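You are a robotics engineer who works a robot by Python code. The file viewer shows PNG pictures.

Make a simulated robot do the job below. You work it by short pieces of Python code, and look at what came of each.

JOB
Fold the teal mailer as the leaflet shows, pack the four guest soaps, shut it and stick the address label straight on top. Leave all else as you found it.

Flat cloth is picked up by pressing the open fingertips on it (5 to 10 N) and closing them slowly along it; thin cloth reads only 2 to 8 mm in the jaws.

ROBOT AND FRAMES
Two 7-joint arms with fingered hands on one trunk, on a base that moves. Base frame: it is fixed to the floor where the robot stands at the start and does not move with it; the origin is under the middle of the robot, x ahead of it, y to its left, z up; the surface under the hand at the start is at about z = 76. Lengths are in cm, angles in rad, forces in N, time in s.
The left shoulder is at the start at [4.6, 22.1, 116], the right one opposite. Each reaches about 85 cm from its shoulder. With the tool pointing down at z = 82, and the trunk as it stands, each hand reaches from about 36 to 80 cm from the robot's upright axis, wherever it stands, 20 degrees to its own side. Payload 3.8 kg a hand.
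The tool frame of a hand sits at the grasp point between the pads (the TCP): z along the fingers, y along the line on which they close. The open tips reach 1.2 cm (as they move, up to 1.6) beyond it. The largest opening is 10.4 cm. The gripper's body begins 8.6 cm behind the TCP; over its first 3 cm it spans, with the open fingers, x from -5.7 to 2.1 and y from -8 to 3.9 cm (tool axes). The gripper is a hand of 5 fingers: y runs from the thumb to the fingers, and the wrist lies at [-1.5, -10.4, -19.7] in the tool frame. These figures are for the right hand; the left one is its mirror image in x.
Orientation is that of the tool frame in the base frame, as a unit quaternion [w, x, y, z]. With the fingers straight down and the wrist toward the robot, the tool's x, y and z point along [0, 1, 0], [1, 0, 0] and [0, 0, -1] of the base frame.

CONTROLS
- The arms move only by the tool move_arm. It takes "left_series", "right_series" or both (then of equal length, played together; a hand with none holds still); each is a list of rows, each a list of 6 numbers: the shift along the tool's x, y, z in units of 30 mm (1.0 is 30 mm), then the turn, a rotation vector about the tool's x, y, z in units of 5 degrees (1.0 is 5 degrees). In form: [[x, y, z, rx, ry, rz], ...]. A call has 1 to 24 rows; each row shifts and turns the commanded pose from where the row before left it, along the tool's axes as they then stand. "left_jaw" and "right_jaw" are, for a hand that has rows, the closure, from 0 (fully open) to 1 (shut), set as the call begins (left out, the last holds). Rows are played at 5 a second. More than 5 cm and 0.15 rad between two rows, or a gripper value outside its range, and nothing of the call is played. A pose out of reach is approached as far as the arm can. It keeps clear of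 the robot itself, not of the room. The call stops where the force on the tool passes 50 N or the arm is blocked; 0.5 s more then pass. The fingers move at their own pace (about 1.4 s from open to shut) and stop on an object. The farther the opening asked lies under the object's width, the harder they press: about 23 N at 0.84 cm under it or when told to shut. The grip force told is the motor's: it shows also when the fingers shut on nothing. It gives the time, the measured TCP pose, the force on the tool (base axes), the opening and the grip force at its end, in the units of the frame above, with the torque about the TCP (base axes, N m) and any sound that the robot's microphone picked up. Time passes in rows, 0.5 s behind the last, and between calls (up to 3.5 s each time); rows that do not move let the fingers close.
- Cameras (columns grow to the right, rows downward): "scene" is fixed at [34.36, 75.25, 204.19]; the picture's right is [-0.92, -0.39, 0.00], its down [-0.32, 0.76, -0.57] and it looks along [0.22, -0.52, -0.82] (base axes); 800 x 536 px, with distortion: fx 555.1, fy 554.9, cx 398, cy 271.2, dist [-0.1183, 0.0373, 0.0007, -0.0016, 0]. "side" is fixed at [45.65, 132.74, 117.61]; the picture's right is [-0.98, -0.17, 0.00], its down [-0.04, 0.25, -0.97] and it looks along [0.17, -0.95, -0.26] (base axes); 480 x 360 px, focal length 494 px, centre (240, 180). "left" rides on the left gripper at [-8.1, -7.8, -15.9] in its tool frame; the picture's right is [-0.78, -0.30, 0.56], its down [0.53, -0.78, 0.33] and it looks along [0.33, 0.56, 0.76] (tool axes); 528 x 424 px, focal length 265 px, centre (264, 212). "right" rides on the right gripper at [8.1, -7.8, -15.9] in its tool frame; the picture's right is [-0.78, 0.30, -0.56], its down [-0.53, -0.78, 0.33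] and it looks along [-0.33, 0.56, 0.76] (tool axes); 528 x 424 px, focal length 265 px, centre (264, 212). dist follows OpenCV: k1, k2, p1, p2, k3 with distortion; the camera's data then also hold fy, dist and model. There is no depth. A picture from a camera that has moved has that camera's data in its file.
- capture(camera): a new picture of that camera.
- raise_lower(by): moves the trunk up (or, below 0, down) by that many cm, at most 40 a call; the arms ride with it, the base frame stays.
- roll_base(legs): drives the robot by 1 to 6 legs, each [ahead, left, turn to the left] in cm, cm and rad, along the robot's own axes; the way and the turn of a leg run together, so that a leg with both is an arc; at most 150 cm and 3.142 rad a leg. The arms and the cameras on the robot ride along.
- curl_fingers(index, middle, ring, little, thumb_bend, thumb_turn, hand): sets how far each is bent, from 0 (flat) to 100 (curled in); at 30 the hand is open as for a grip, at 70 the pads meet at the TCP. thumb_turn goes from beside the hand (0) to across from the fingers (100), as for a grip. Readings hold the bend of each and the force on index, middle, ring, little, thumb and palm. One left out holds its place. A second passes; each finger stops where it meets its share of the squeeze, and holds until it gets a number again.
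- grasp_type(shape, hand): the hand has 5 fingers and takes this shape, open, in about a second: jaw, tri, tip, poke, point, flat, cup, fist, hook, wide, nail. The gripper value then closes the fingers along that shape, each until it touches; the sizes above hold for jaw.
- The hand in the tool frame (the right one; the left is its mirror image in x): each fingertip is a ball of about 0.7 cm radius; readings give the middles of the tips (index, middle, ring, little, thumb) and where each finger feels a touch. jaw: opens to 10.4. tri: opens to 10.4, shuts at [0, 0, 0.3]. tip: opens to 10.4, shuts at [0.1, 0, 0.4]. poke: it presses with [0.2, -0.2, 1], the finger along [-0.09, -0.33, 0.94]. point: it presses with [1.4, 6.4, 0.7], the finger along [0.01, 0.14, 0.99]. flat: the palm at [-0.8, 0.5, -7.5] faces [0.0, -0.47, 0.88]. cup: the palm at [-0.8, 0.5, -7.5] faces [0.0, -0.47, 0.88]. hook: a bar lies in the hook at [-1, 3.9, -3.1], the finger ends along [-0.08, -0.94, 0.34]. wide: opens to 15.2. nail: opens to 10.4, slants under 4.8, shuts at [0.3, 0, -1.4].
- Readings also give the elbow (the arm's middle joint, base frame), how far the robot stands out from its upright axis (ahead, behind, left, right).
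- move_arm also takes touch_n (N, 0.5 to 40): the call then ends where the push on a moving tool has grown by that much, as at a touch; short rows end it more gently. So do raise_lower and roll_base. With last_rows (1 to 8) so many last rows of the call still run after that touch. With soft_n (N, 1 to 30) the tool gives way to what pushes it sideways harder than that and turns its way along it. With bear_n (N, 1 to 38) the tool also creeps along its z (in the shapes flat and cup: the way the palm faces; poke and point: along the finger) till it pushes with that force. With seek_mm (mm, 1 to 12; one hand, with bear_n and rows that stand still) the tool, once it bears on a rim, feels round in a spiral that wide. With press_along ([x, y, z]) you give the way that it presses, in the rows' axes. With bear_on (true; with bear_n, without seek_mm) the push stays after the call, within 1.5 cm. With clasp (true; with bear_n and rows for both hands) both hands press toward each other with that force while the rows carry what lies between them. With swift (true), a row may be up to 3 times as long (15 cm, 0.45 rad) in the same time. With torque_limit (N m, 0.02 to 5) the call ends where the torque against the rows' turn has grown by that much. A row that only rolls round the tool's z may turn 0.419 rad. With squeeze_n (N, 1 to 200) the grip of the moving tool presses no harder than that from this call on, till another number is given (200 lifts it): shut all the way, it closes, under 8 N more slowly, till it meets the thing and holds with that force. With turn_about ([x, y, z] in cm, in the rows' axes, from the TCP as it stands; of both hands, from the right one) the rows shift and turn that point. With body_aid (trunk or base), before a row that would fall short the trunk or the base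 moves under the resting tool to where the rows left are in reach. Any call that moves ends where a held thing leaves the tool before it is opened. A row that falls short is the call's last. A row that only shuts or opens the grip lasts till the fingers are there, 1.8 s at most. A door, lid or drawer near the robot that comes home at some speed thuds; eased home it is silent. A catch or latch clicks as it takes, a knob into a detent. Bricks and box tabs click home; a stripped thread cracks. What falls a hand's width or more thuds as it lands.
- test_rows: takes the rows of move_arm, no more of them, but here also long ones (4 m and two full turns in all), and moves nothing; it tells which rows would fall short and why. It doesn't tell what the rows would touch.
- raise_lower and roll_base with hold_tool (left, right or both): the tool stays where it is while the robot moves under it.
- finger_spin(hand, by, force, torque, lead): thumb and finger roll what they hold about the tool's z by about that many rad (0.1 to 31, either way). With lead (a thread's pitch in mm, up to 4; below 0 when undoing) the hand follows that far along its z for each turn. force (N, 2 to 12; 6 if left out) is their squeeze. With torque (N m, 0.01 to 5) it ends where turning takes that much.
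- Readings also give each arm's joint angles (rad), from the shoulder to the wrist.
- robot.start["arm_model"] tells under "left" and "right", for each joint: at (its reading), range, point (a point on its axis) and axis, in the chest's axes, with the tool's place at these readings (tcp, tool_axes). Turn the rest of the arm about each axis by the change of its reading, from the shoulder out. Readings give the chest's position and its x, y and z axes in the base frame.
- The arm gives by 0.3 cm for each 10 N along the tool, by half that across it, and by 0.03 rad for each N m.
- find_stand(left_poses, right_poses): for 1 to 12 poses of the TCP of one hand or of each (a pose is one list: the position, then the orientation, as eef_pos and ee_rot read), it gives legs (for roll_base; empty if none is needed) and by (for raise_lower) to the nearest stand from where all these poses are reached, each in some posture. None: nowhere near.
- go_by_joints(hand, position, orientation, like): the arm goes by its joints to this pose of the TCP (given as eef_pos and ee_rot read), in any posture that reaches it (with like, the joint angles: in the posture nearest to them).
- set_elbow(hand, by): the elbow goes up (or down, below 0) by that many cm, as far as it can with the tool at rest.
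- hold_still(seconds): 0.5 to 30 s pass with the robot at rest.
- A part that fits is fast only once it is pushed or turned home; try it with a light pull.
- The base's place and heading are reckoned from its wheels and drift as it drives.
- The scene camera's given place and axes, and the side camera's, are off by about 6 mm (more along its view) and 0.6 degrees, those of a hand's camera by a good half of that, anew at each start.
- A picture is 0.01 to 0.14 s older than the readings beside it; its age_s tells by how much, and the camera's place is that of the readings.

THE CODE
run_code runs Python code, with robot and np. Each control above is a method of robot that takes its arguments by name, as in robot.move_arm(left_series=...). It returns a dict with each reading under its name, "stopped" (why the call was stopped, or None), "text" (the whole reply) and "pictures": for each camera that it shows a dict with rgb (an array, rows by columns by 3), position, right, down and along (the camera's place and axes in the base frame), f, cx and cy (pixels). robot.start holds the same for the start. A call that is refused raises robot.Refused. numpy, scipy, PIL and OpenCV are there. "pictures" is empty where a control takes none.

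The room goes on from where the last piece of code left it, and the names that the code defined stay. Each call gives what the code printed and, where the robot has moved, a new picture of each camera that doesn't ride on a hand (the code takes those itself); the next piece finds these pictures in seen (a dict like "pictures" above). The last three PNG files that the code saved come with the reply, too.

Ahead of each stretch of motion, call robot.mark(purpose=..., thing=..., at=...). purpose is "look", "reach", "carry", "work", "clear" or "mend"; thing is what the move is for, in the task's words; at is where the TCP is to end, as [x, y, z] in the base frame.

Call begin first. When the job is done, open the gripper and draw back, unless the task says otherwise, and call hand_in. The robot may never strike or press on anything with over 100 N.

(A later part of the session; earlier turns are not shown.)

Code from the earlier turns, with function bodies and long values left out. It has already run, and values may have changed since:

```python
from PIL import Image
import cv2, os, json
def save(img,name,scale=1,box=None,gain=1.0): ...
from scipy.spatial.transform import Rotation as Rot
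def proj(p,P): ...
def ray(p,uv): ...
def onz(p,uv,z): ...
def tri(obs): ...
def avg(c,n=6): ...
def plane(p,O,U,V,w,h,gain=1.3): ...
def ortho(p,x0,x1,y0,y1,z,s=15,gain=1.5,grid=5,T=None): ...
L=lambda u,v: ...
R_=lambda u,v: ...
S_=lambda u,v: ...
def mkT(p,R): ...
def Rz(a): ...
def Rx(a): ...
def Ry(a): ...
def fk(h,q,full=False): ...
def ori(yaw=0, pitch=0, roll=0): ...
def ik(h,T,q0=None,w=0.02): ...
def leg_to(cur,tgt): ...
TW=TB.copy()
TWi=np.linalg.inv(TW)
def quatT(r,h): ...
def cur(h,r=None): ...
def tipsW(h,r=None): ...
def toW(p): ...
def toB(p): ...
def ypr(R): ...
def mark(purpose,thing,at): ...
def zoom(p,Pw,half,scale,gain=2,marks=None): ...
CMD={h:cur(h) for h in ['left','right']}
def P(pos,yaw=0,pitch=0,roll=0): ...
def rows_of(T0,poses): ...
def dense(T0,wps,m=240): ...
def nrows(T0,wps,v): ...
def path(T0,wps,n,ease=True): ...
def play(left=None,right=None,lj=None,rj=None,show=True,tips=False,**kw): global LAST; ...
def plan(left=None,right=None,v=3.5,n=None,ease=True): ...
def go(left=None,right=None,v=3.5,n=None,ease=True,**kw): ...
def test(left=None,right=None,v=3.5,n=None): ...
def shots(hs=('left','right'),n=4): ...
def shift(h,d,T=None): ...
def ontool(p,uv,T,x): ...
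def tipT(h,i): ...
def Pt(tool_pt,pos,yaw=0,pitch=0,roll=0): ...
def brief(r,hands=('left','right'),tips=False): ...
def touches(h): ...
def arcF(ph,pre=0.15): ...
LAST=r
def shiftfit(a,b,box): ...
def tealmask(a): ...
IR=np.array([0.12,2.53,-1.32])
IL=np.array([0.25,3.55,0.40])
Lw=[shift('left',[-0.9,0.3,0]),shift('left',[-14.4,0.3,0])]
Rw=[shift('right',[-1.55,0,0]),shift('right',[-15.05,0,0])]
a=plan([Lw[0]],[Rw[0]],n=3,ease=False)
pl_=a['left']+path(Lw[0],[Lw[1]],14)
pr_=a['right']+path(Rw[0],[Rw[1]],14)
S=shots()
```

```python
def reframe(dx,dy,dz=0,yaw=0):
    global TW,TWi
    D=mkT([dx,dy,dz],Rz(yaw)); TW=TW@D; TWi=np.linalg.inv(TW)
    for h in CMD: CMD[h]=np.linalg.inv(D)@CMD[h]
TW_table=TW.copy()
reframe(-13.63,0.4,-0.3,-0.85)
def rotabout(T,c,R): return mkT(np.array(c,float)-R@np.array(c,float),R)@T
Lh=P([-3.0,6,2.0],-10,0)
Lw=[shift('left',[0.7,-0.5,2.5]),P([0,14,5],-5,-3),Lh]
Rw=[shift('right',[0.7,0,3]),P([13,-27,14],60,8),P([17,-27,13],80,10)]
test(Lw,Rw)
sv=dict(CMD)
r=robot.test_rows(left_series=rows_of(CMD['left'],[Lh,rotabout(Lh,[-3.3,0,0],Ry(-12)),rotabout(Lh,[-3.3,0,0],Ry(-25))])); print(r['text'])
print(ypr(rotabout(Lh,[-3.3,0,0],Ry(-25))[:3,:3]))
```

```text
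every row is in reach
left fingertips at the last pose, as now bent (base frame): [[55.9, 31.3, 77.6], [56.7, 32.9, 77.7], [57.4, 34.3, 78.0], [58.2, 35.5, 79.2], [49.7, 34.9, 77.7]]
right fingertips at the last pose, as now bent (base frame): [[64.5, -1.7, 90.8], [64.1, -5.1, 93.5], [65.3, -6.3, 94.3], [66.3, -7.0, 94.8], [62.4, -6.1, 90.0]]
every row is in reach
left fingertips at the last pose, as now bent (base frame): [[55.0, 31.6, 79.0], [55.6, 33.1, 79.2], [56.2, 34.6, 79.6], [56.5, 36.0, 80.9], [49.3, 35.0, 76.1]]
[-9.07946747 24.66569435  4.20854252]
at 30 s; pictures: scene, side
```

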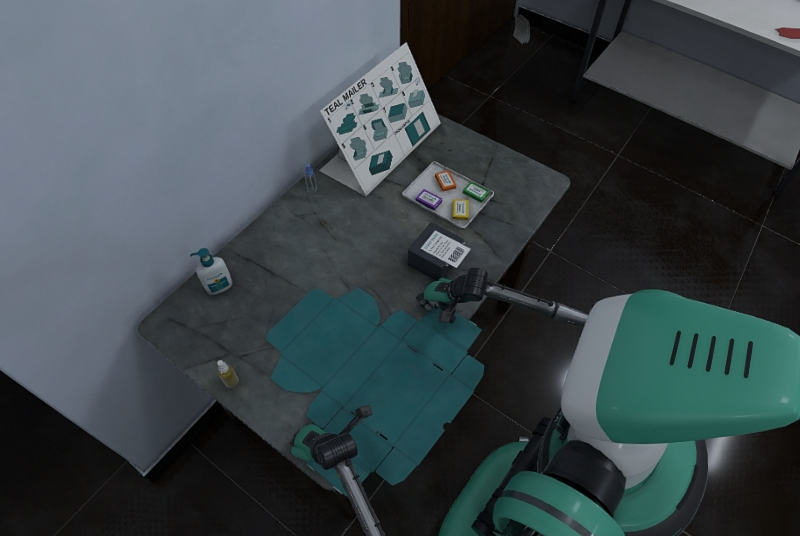

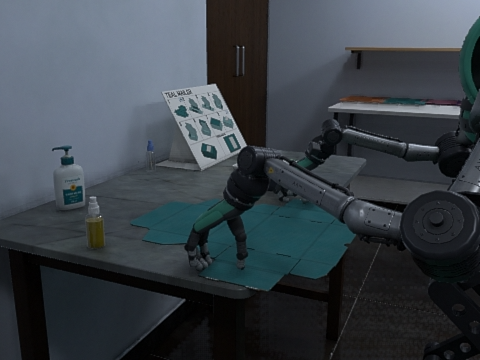

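```python
Rw=[shift('right',[0.7,0,3]),P([12,-27,11],50,6),P([16,-30.5,10],80,10)]
mark('reach','back wall of the teal mailer',Rw[-1][:3,3])
r=go(Lw,Rw,show=False)
def shape(h,s):
    global LAST
    LAST=robot.grasp_type(shape=s,hand=h); brief(LAST,(h,),True)
shape('right','flat'); brief(LAST,('left',),True)
S=shots()
Image.fromarray(ortho(S['left'],-18,18,-16,20,0.15,s=25,T=TW,grid=2,gain=1.4)).save('a.png')
save(S['right']['rgb'],'b.png',2,None,1.8)
```

```text
t 34.7 stopped: 
  right W [ 16.2  -30.45  10.02] ypr [79.9  9.8  0.4] F [ 0.7 -0.  -0.1] gap 9.58 flat ff [0.0, 0.1, 0.0, 0.0, 0.0, 0.0] elb [-17. -37.  29.]
    tipsW [[16.81, -21.65, 13.85], [18.94, -21.24, 12.98], [21.06, -22.32, 13.41], [22.83, -25.33, 13.88], [12.28, -25.2, 15.41]] 
    tool [[0.97, 9.29, -2.28], [-1.06, 9.91, -1.3], [-3.33, 9.3, -1.86], [-5.6, 6.77, -2.79], [4.82, 5.32, -4.52]]
t 34.7 stopped: 
  left W [-3.05  6.09  1.89] ypr [-10.1  -0.3  -0.1] F [ 0.5  0.7 -0.4] gap 5.7 jaw ff [0.1, 0.0, 0.0, 0.0, 0.1, 0.1] elb [-36.  31.  15.]
    tipsW [[0.26, 4.93, 1.48], [0.61, 6.5, 1.54], [1.0, 8.08, 1.84], [1.4, 9.57, 3.07], [-6.69, 6.74, 1.65]] 
    tool [[-0.56, 3.46, 0.39], [1.05, 3.53, 0.33], [2.67, 3.64, 0.03], [4.2, 3.76, -1.21], [0.01, -3.7, 0.26]]
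at 35 s; pictures: scene, side, a.png, b.png
```

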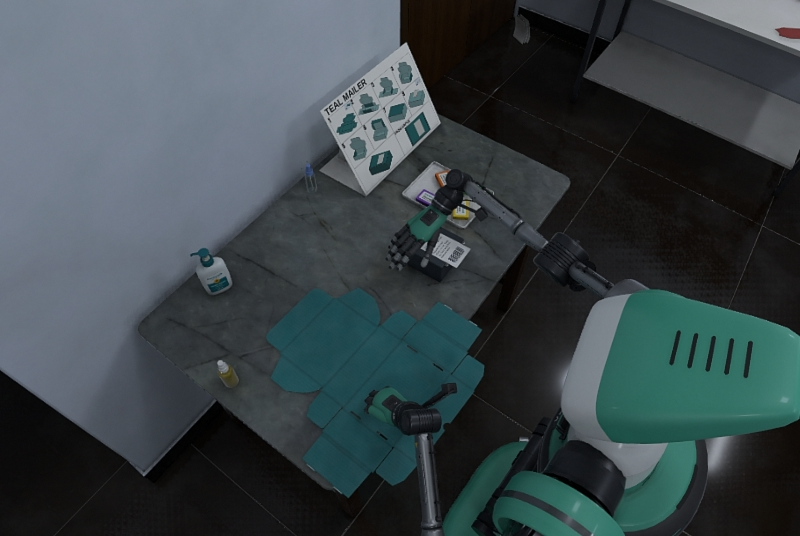

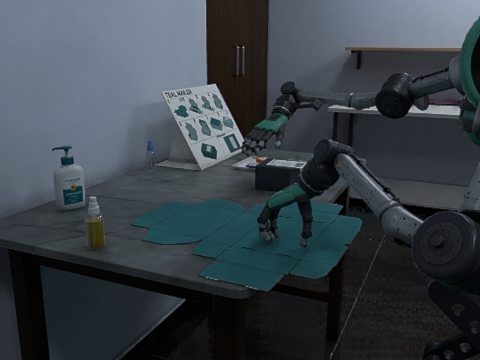

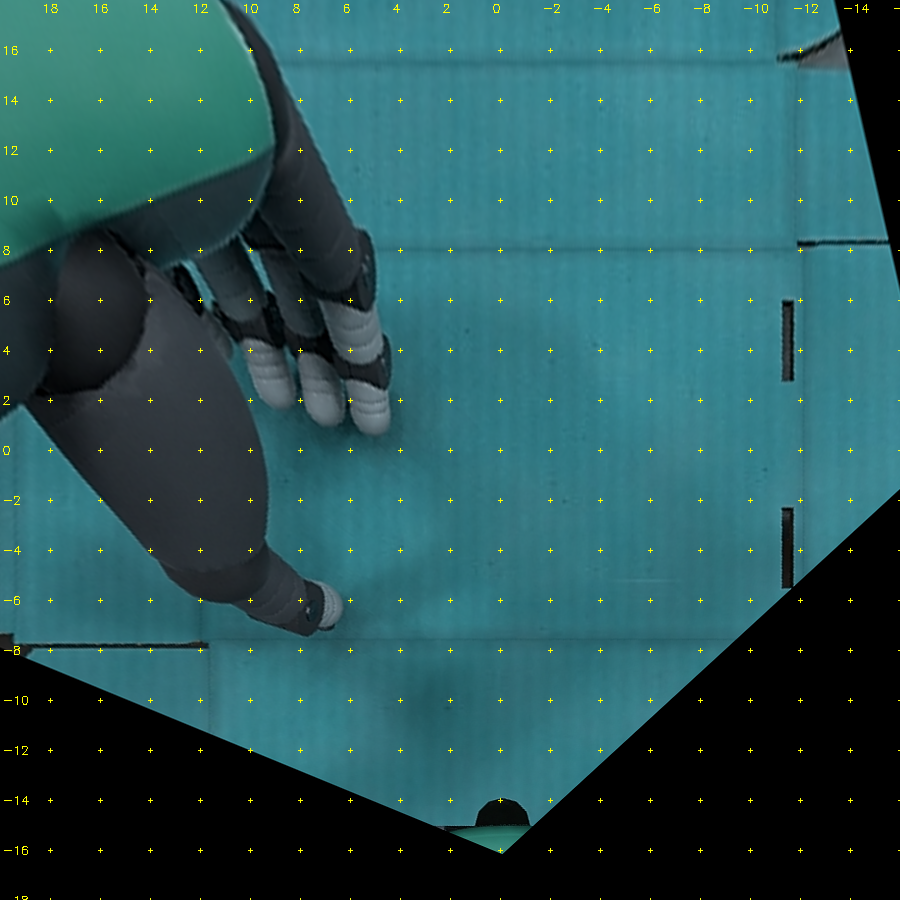

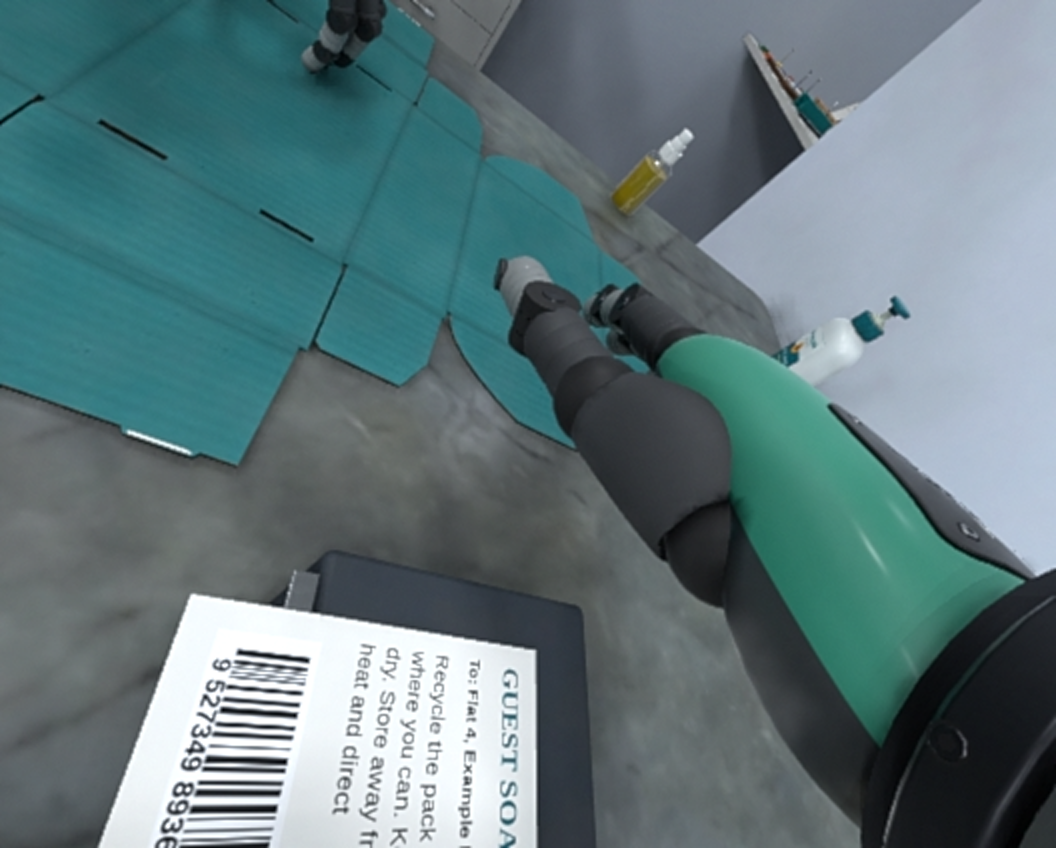

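```python
SLAB=S['right']
for h in CMD: CMD[h]=cur(h)
mark('work','rock the teal mailer on the table edge',[-3.2,6,1.1])
r=go(left=[shift('left',[0.3,0,-1.3])],n=6,ease=False,touch_n=3,tips=True)
Lflat=CMD['left'].copy()
r=play(left=[rotabout(Lflat,[-3.3,0,0],Ry(-a)) for a in (1.5,4,8,12,16,19,20)],tips=True)
S=shots(('left','right','side'))
save(S['side']['rgb'],'a.png',4,(100,90,400,310),1.7)
save(S['right']['rgb'],'b.png',2,None,1.8)
```

```text
(left off plan by 1.01)
t 36.2 stopped: stopped in row 5 (left hand): the force on the tool changed by as much as was asked; the commanded pose now li
  left W [-2.85  5.89  1.58] ypr [-10.1   0.1  -0.1] F [0.8 0.5 2.3] gap 5.78 jaw ff [0.1, 2.4, 0.1, 0.0, 0.0, 0.1] elb [-36.  31.  15.]
    tipsW [[0.51, 4.76, 1.2], [0.91, 6.35, 1.12], [1.2, 7.89, 1.55], [1.59, 9.37, 2.79], [-6.49, 6.55, 1.31]] 
    tool [[-0.53, 3.5, 0.39], [1.11, 3.62, 0.46], [2.67, 3.64, 0.03], [4.2, 3.76, -1.21], [0.01, -3.7, 0.26]]
     left_touch [None, [0.91, 3.48, 1.24], None, None, None]
t 38.0 stopped: 
  left W [-3.55  5.95  1.55] ypr [-9.3 19.1  3.2] F [-0.8 -0.9  3.1] gap 5.67 jaw ff [0.1, 0.1, 0.0, 0.0, 2.2, 0.0] elb [-43.  33.  15.]
    tipsW [[-0.25, 4.83, 2.3], [0.09, 6.46, 2.37], [0.28, 7.96, 2.86], [0.22, 9.45, 4.16], [-6.78, 6.55, 0.1]] 
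    tool [[-0.53, 3.5, 0.39], [1.13, 3.56, 0.43], [2.67, 3.64, 0.03], [4.2, 3.76, -1.21], [-0.01, -3.58, 0.29]]
     left_touch [None, None, None, None, [-0.43, -4.0, 1.25]]
at 38 s; pictures: scene, side, a.png, b.png
```

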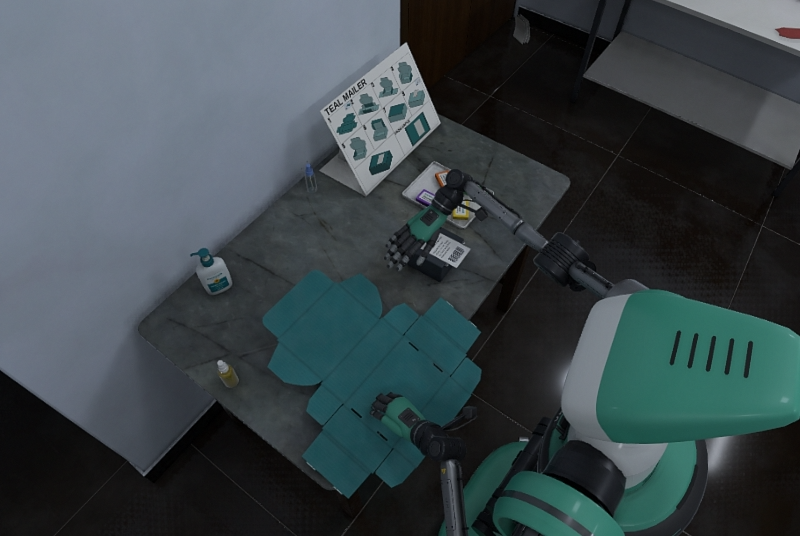

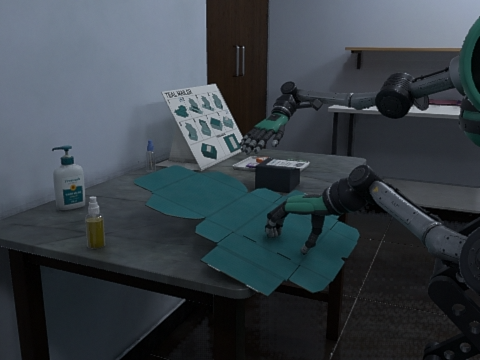

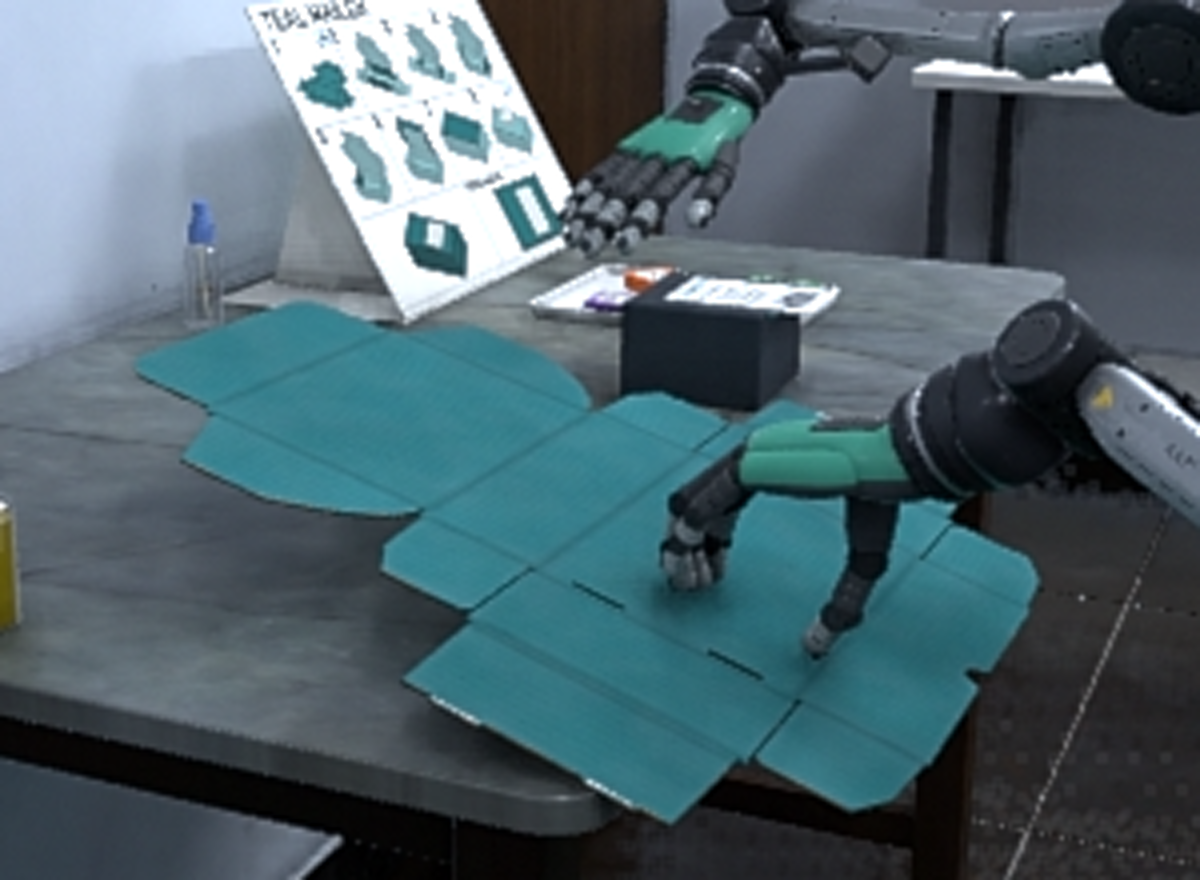

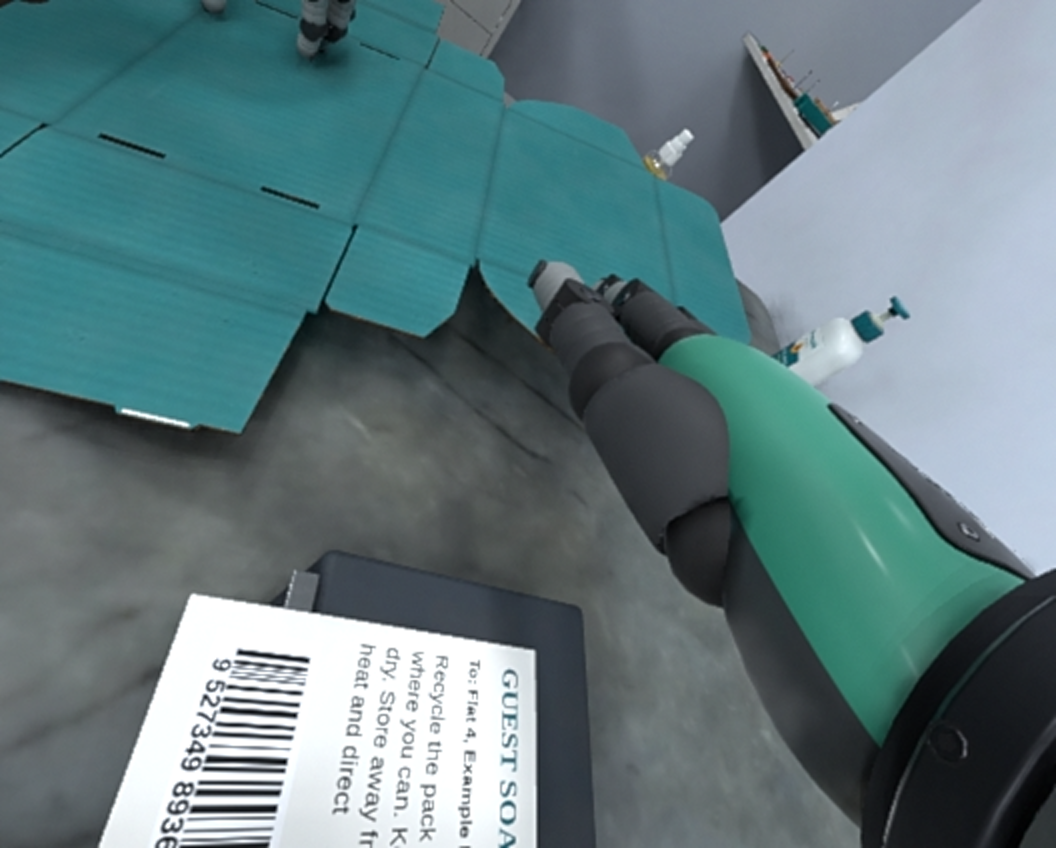

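```python
a_=7.68; Hh=7.35; Lw_=11.55
def rot_line(p,d,ang):
    R=Rot.from_rotvec(np.array(d,float)*np.radians(ang)).as_matrix(); p=np.array(p,float); return mkT(p-R@p,R)
def boxmodel(s):
    g=lambda k:s.get(k,0.)
    B=mkT([g('x'),g('y'),0.15+g('z')],Rz(g('yaw')))
    B=rot_line([-3.3,0,0],[0,-1,0],g('tilt'))@B
    T={};poly={}
    T['floor']=B; poly['floor']=[(-a_,-11.75),(-a_,11.75),(a_,11.75),(a_,-11.75)]
    T['front']=B@rot_line([-a_,0,0],[0,1,0],g('front')); poly['front']=[(-a_,-Lw_),(-a_-Hh,-Lw_),(-a_-Hh,Lw_),(-a_,Lw_)]
    T['back']=B@rot_line([a_,0,0],[0,-1,0],g('back')); poly['back']=[(a_,-Lw_),(a_+Hh,-Lw_),(a_+Hh,Lw_),(a_,Lw_)]
    l0=a_+Hh; l1=l0+15.1
    T['lid']=T['back']@rot_line([l0,0,0],[0,-1,0],g('lid')); poly['lid']=[(l0,-10.75),(l1,-10.75),(l1,10.75),(l0,10.75)]
    T['tuck']=T['lid']@rot_line([l1,0,0],[0,-1,0],g('tuck')); poly['tuck']=[(l1,-10.35),(l1+5.3,-10.3),(l1+6.4,-9.7),(l1+6.85,-8.6),(l1+6.85,8.6),(l1+6.4,9.7),(l1+5.3,10.3),(l1,10.35)]
    for n,k in (('L',1),('R',-1)):
        ax=[k,0,0]
        T['fe'+n]=T['front']@rot_line([0,k*Lw_,0],ax,g('fe'+n)); poly['fe'+n]=[(-a_-.3,k*Lw_),(-a_-.3,k*18.85),(-a_-5.6,k*18.85),(-a_-6.85,k*16.3),(-a_-7.15,k*Lw_)]
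        T['be'+n]=T['back']@rot_line([0,k*Lw_,0],ax,g('be'+n)); poly['be'+n]=[(a_+.3,k*Lw_),(a_+.3,k*18.85),(a_+5.6,k*18.85),(a_+6.85,k*16.3),(a_+7.15,k*Lw_)]
        T['du'+n]=T['lid']@rot_line([0,k*10.75,0],ax,g('du'+n)); poly['du'+n]=[(l0+.15,k*10.75),(l0+.7,k*12.3),(l0+2.2,k*14.2),(l0+4.2,k*15.9),(l0+6.7,k*17.2),(l0+12.2,k*17.2),(l0+14.4,k*10.75)]
        T['ow'+n]=B@rot_line([0,k*11.75,0],ax,g('ow'+n)); poly['ow'+n]=[(-7.85,k*11.75),(-7.85,k*19.2),(7.85,k*19.2),(7.85,k*11.75)]
        T['sp'+n]=T['ow'+n]@rot_line([0,k*19.2,0],ax,g('sp'+n)); poly['sp'+n]=[(-7.5,k*19.2),(-7.5,k*19.9),(7.5,k*19.9),(7.5,k*19.2)]
        T['iw'+n]=T['sp'+n]@rot_line([0,k*19.9,0],ax,g('iw'+n)); poly['iw'+n]=[(-7.5,k*19.9),(-7.15,k*27.0),(7.15,k*27.0),(7.5,k*19.9)]
    return {k:np.array([[u,v,0,1] for u,v in poly[k]])@T[k].T[:,:3] for k in poly},T
def projW(p,X): return proj(p,np.asarray(X)@TW[:3,:3].T+TW[:3,3])
def overlay(p,s,scale=2,box=None,gain=1.7,col=(255,60,60),pts=None):
    h,w=p['rgb'].shape[:2]; box=box or (0,0,w,h)
    im=cv2.resize(np.clip(p['rgb'][box[1]:box[3],box[0]:box[2]]*gain,0,255).astype(np.uint8),None,fx=scale,fy=scale,interpolation=cv2.INTER_CUBIC)
    if s is not None:
      for k,X in boxmodel(s)[0].items():
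        for i in range(len(X)):
            seg=np.linspace(X[i],X[(i+1)%len(X)],12); uv=(projW(p,seg)-box[:2])*scale-0.5
            for j in range(11):
                if np.abs(uv[j:j+2]).max()<5000: cv2.line(im,tuple((uv[j]*16).astype(int).tolist()),tuple((uv[j+1]*16).astype(int).tolist()),col,1,cv2.LINE_AA,4)
    for X in (pts if pts is not None else []):
        q=(projW(p,X)-box[:2])*scale
        if np.abs(q).max()<5000: cv2.circle(im,(int(q[0]),int(q[1])),3,(255,255,0),-1)
    return im
def sv(im,n): Image.fromarray(im).save(n)
def fresh():
    global LAST
    r=robot.capture(camera='side')
    if 'right_eef_pos' in r: LAST=r
    return r
r=fresh(); print(list(r.keys())[:8]); brief(LAST,tips=True)
BS=dict(x=0.1,tilt=17,back=-3,lid=-1)
sv(overlay(S['right'],BS),'a.png'); sv(overlay(S['side'],BS,4,(100,90,400,310),pts=np.vstack([tipsW('left'),tipsW('right')])),'b.png'); sv(overlay(S['left'],BS,gain=1.4),'c.png')
```

```text
['stopped', 'text', 'taken', 'pictures']
t 38.0 stopped: 
  left W [-3.55  5.95  1.55] ypr [-9.3 19.1  3.2] F [-0.8 -0.9  3.1] gap 5.67 jaw ff [0.1, 0.1, 0.0, 0.0, 2.2, 0.0] elb [-43.  33.  15.]
    tipsW [[-0.25, 4.83, 2.3], [0.09, 6.46, 2.37], [0.28, 7.96, 2.86], [0.22, 9.45, 4.16], [-6.78, 6.55, 0.1]] 
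    tool [[-0.53, 3.5, 0.39], [1.13, 3.56, 0.43], [2.67, 3.64, 0.03], [4.2, 3.76, -1.21], [-0.01, -3.58, 0.29]]
     left_touch [None, None, None, None, [-0.43, -4.0, 1.25]]
  right W [ 16.19 -30.45  10.04] ypr [79.9  9.8  0.4] F [-0.  -0.7  0.1] gap 9.58 flat ff [0.0, 0.0, 0.0, 0.0, 0.0, 0.0] elb [-17. -37.  29.]
    tipsW [[16.64, -21.37, 14.18], [19.1, -20.73, 13.72], [21.13, -22.01, 14.03], [22.89, -24.73, 14.84], [13.08, -25.14, 15.64]] 
    tool [[1.18, 9.59, -2.54], [-1.13, 10.56, -1.92], [-3.35, 9.72, -2.4], [-5.55, 7.53, -3.62], [4.04, 5.56, -4.69]]
at 38 s; pictures: a.png, b.png, c.png
```

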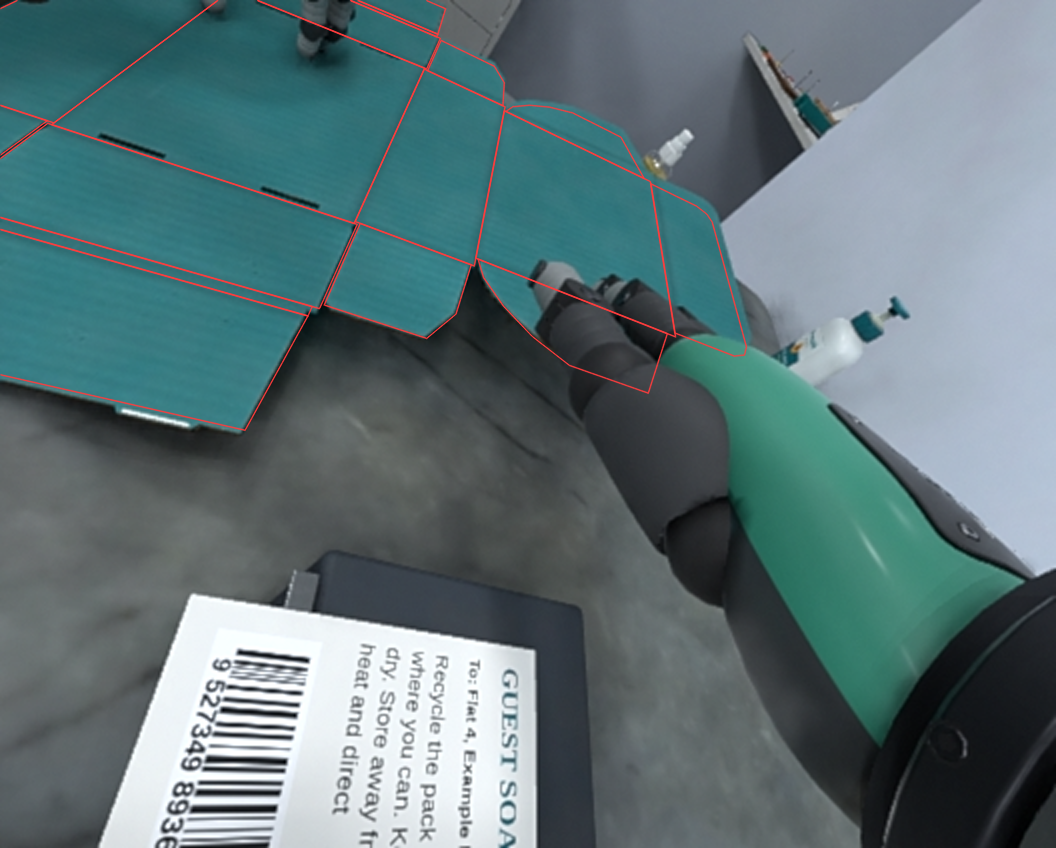

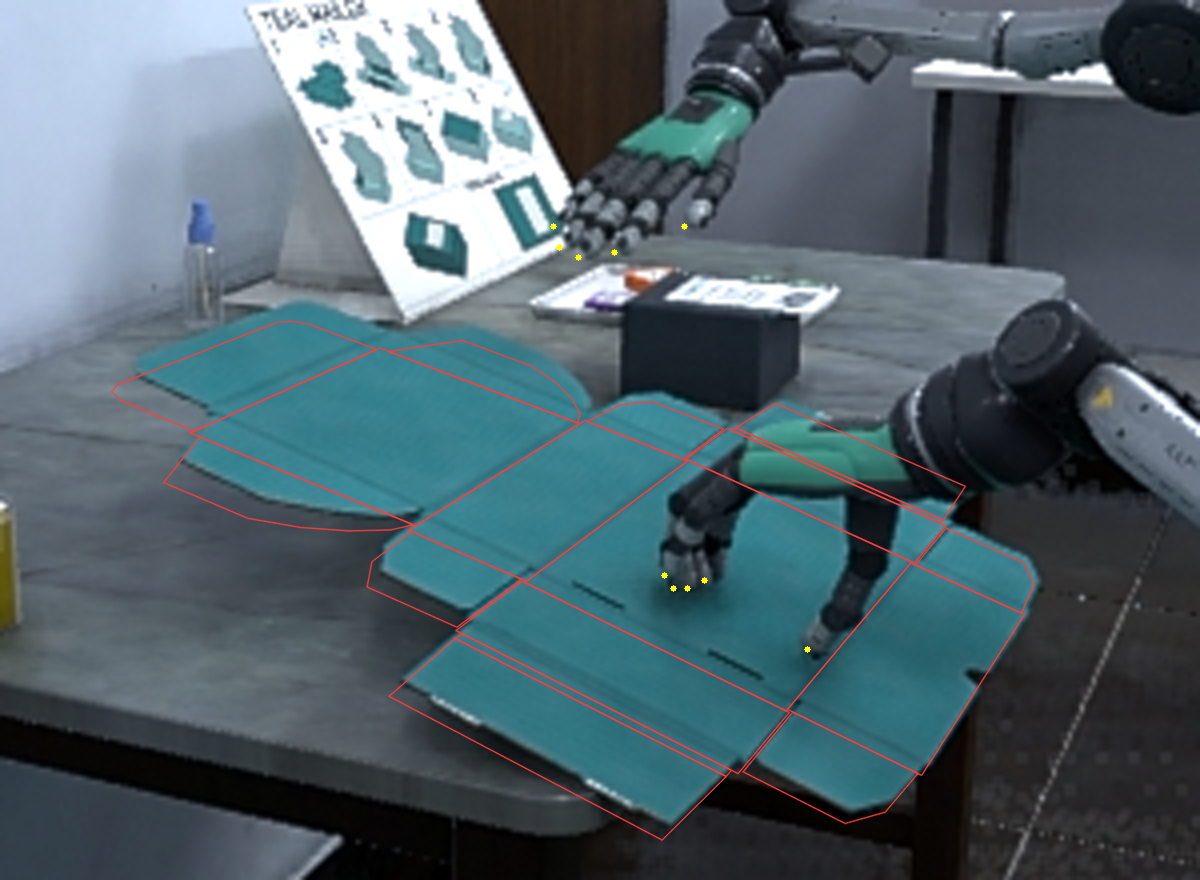

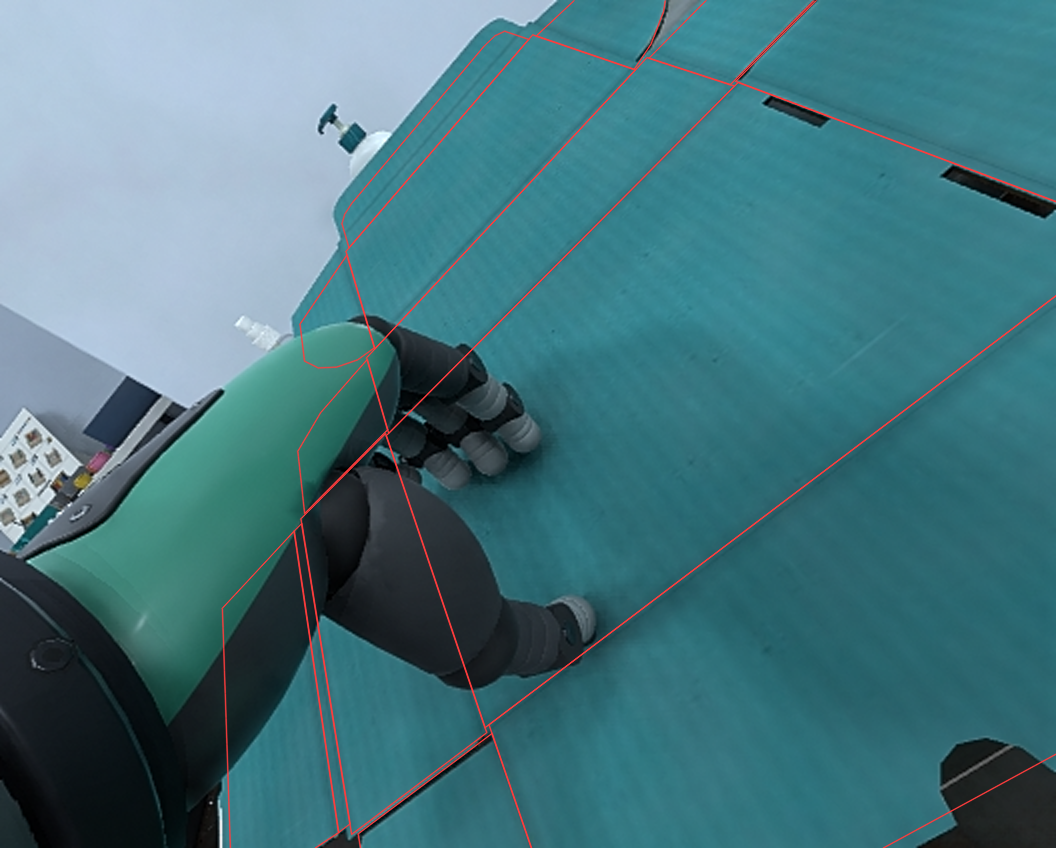

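```python
FI=np.array([1.18,9.59,-2.54])
CMD['right']=cur('right')
Rw=[Pt(FI,[20,-20.5,7],88,10),Pt(FI,[21,-16.5,3.9],90,10),Pt(FI,[21,-9,1.9],92,10)]
test(right=Rw)
mark('reach','back wall of the teal mailer',Rw[-1][:3,3])
r=go(right=Rw,v=2.8,tips=True)
Lhold=Pt(IL,[2.0,5.5,1.0],-10,-4)
mark('work','hold the mailer floor down',Lhold[:3,3])
r=go(left=[Lhold],n=8,tips=True); brief(r,('right',))
S=shots(('left','right','side'))
BS=dict(x=0.1,tilt=0,back=22,lid=0)
sv(overlay(S['right'],BS),'a.png'); sv(overlay(S['side'],None,4,(100,90,400,310)),'b.png'); sv(overlay(S['left'],BS,gain=1.4),'c.png')
```

```text
right hand would fall short: row 2, 3, 4, 5, 6 (row 2: the arm is stretched; short by 2.6 cm and 0.035 rad; the last pose is in reach with the trunk moved by -20.0 cm; with body_aid the robot looks for a place from which the rows are in reach)
right fingertips at the last pose, as now bent (base frame): [[72.2, 12.6, 77.8], [74.7, 13.2, 77.4], [76.6, 11.7, 77.7], [78.2, 9.0, 78.6], [68.5, 9.1, 79.3]]
   (right off plan by 17.57)
t 38.9 stopped: 
  right W [ 16.78 -30.3    8.86] ypr [80.6  9.9  0.5] F [-0.8 -0.5 -0.1] gap 9.58 flat ff [0.0, 0.0, 0.1, 0.0, 0.1, 0.0] elb [-14. -34.  34.]
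    tipsW [[17.13, -21.22, 13.02], [19.58, -20.55, 12.55], [21.45, -21.81, 12.86], [23.41, -24.5, 13.67], [13.61, -25.04, 14.47]] 
    tool [[1.18, 9.59, -2.54], [-1.13, 10.56, -1.92], [-3.18, 9.69, -2.4], [-5.55, 7.53, -3.62], [4.04, 5.56, -4.69]]
  | right hand out of reach, approached as far as the arm can: row 2 (row 2: the arm is stretched; short by 1.7 cm and 0.017 rad)
t 41.0 stopped: 
  left W [-1.57  5.97  1.73] ypr [-9.8 -4.  -0.1] F [-1.3 -0.1  3.2] gap 5.59 jaw ff [2.4, 0.7, 0.0, 0.0, 0.0, 0.0] elb [-35.  30.  14.]
    tipsW [[1.64, 4.76, 1.09], [2.09, 6.48, 1.05], [2.46, 7.98, 1.45], [2.92, 9.45, 2.67], [-5.14, 6.59, 1.6]] 
    tool [[-0.64, 3.41, 0.41], [1.13, 3.56, 0.43], [2.67, 3.64, 0.03], [4.2, 3.76, -1.21], [0.0, -3.6, 0.38]]
     left_touch [[-1.12, 3.61, 1.16], [0.64, 3.45, 1.16], None, None, None]
t 41.0 stopped: 
  right W [ 16.79 -30.29   8.87] ypr [80.6  9.9  0.5] F [-0.3 -0.8  0.2] gap 9.58 flat ff [0.0, 0.0, 0.0, 0.0, 0.0, 0.0] elb [-15. -35.  34.]
at 41 s; pictures: scene, side, a.png, b.png, c.png
```

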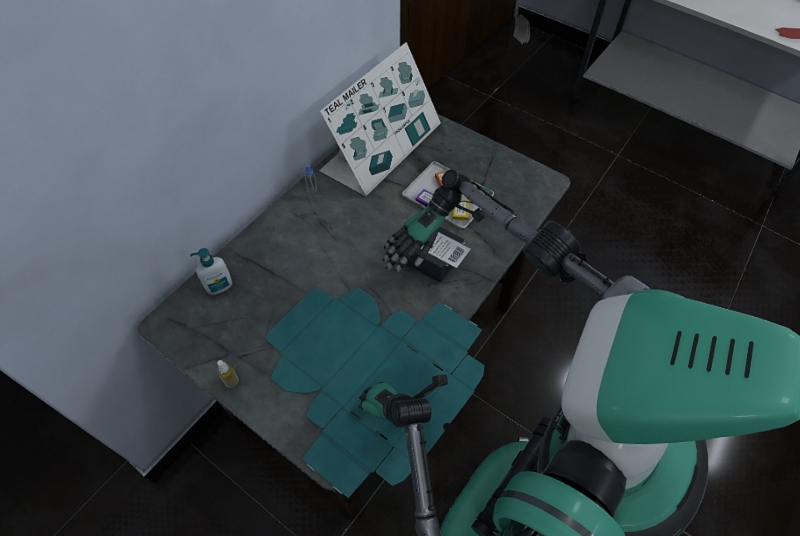

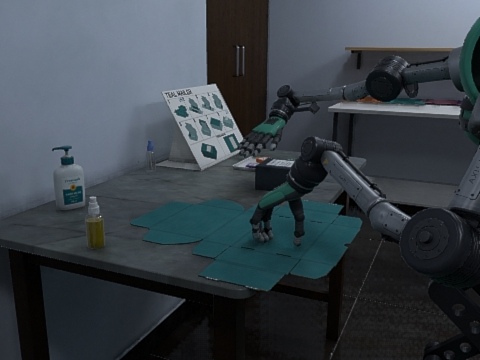

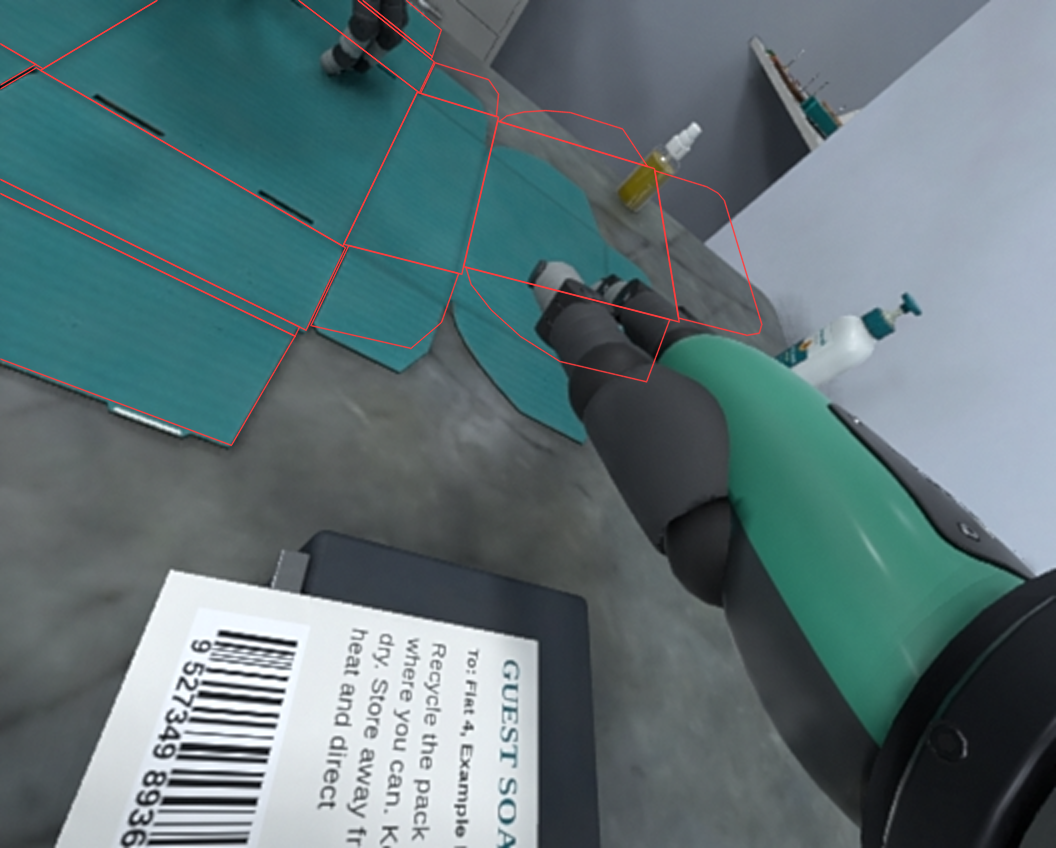

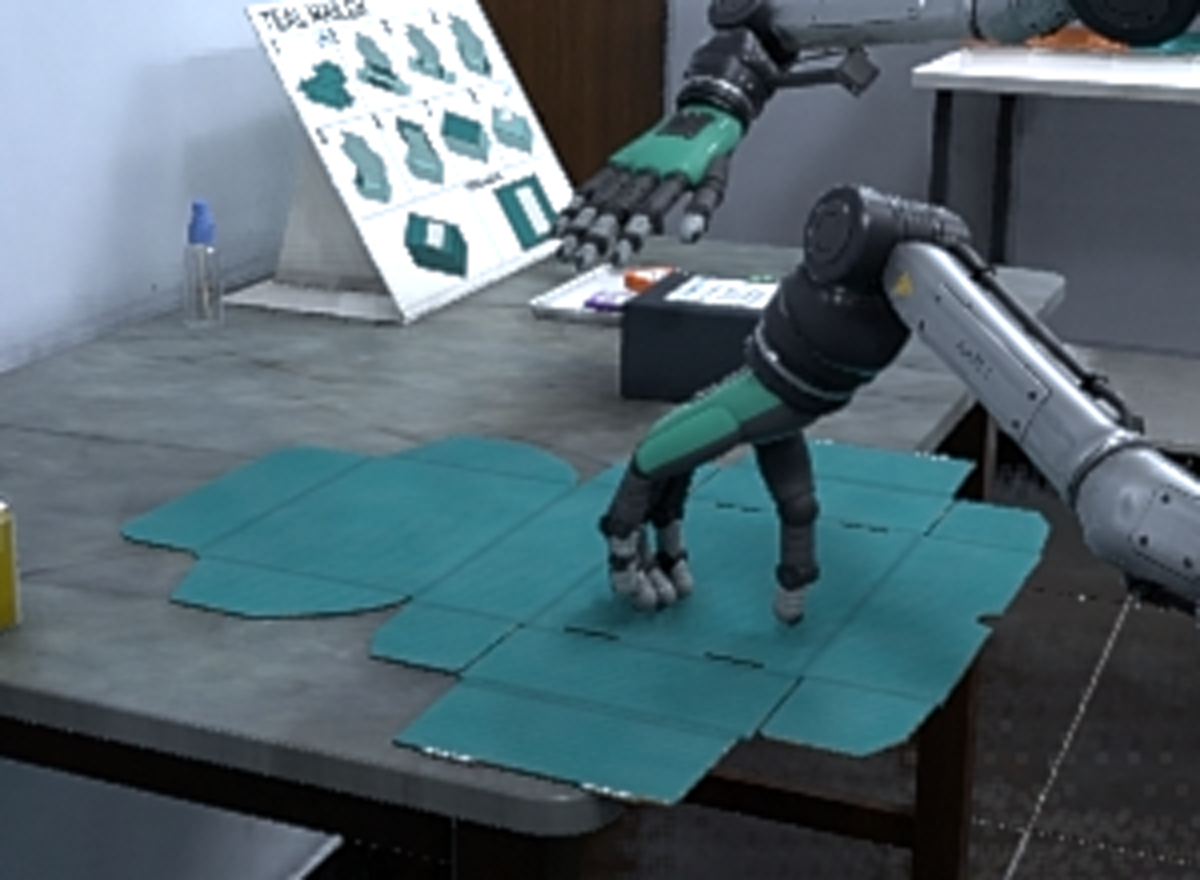

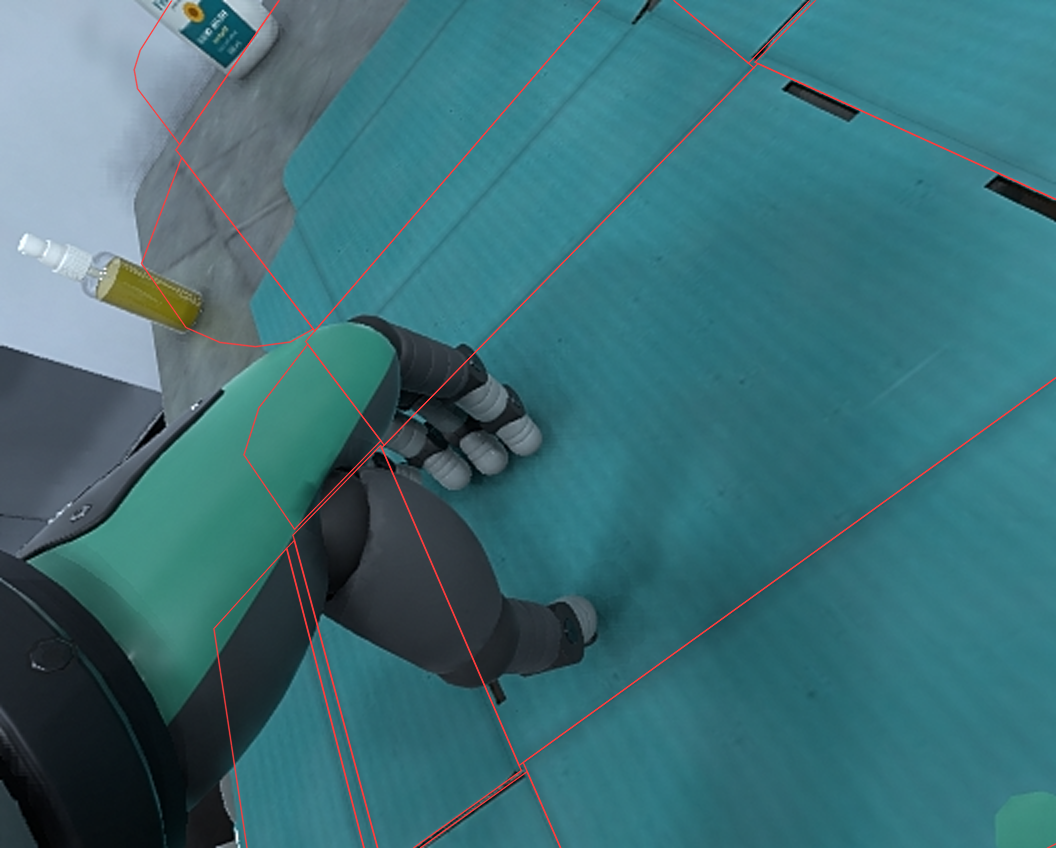

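```python
class Short(Exception): pass
def check(left=None,right=None,quiet=True):
    ser={h:v for h,v in (('left',left),('right',right)) if v is not None}
    n=len(next(iter(ser.values())))
    idx=list(range(n)) if n<=24 else sorted(set(np.round(np.linspace(0,n-1,24)).astype(int)))
    t=robot.test_rows(**{h+'_series':rows_of(CMD[h],[v[i] for i in idx]) for h,v in ser.items()})['text']
    ok='every row is in reach' in t
    if not ok or not quiet: print('\n'.join(l for l in t.split('\n') if 'fingertips at' not in l))
    return ok
_play=play
def play(left=None,right=None,**kw):
    if not check(left,right): raise Short('not in reach; nothing moved')
    r=_play(left,right,**kw)
    if 'out of reach' in r['text']: raise Short('fell short')
    for h,v in (('left',left),('right',right)):
        if v is not None and not r['stopped'] and np.linalg.norm(r[h+'_ft_force'])<1.3 and max(r[h+'_finger forces'])<0.4: CMD[h]=cur(h)
    return r
def go(left=None,right=None,v=3.5,n=None,ease=True,**kw): return play(**plan(left,right,v,n,ease),**kw)
SPH=np.array([[1.18,9.59,-2.54,.75],[0.85,6.4,-5.3,.95],[0.5,3.5,-8,1.2],[-1.13,10.56,-1.92,.75],[-1.2,6.9,-5,.95],[-1.3,3.6,-8,1.2],[4.04,5.56,-4.69,.85],[4.2,3.4,-6,1.0],[3.6,.5,-7.6,1.3],[2.3,-2,-9,1.8]])
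def backpose(ph,rho,V,yaw,pitch=10,extra=0):
    a=np.radians(ph); d=np.array([np.cos(a),0,np.sin(a)]); n=np.array([np.sin(a),0,-np.cos(a)])
    R=ori(yaw,pitch); off=(SPH[:,:3]-FI)@R.T
    m=(V+off[:,1])>-17.6
    s=(SPH[m,3]+0.15-off[m]@n).max()
    return Pt(FI,np.array([7.78,V,0.15])+rho*d+(s+extra)*n,yaw,pitch),s
sched=[(20,15.5,-13.5,55),(30,15.3,-12.5,58),(45,15,-11,65),(60,14.5,-9.5,74),(75,14,-8.5,83),(90,13.5,-8,90),(100,13.3,-8,92),(110,13,-8,92)]
arc=[backpose(*x)[0] for x in sched]
for x in sched: T,s=backpose(*x); print(x,round(s,2),(T@np.r_[FI,1])[:3].round(1),'wrist',(T@[-1.5,-10.4,-19.7,1])[:3].round(1))
ins=[Pt(FI,[21,-21,8],60,10),Pt(FI,[22.5,-18.8,4.8],55,10),Pt(FI,[23,-13.5,3.2],55,10)]
check(right=ins+arc,quiet=False)
```

```text
(20, 15.5, -13.5, 55) 5.5 [ 24.2 -13.5   0.3] wrist [ 13.4 -33.6  13.7]
(30, 15.3, -12.5, 58) 6.22 [ 24.1 -12.5   2.4] wrist [ 14.4 -33.1  15.8]
(45, 15, -11, 65) 6.74 [ 23.1 -11.    6. ] wrist [ 16.  -32.7  19.4]
(60, 14.5, -9.5, 74) 6.43 [20.6 -9.5  9.5] wrist [ 16.9 -32.   22.9]
(75, 14, -8.5, 83) 5.44 [16.7 -8.5 12.3] wrist [ 16.6 -31.3  25.7]
(90, 13.5, -8, 90) 4.17 [12.  -8.  13.7] wrist [ 14.6 -30.7  27.1]
(100, 13.3, -8, 92) 3.49 [ 8.9 -8.  13.9] wrist [ 12.4 -30.6  27.3]
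(110, 13, -8, 92) 3.06 [ 6.2 -8.  13.4] wrist [  9.7 -30.6  26.8]
every row is in reach
at 41 s; pictures: scene, side
```

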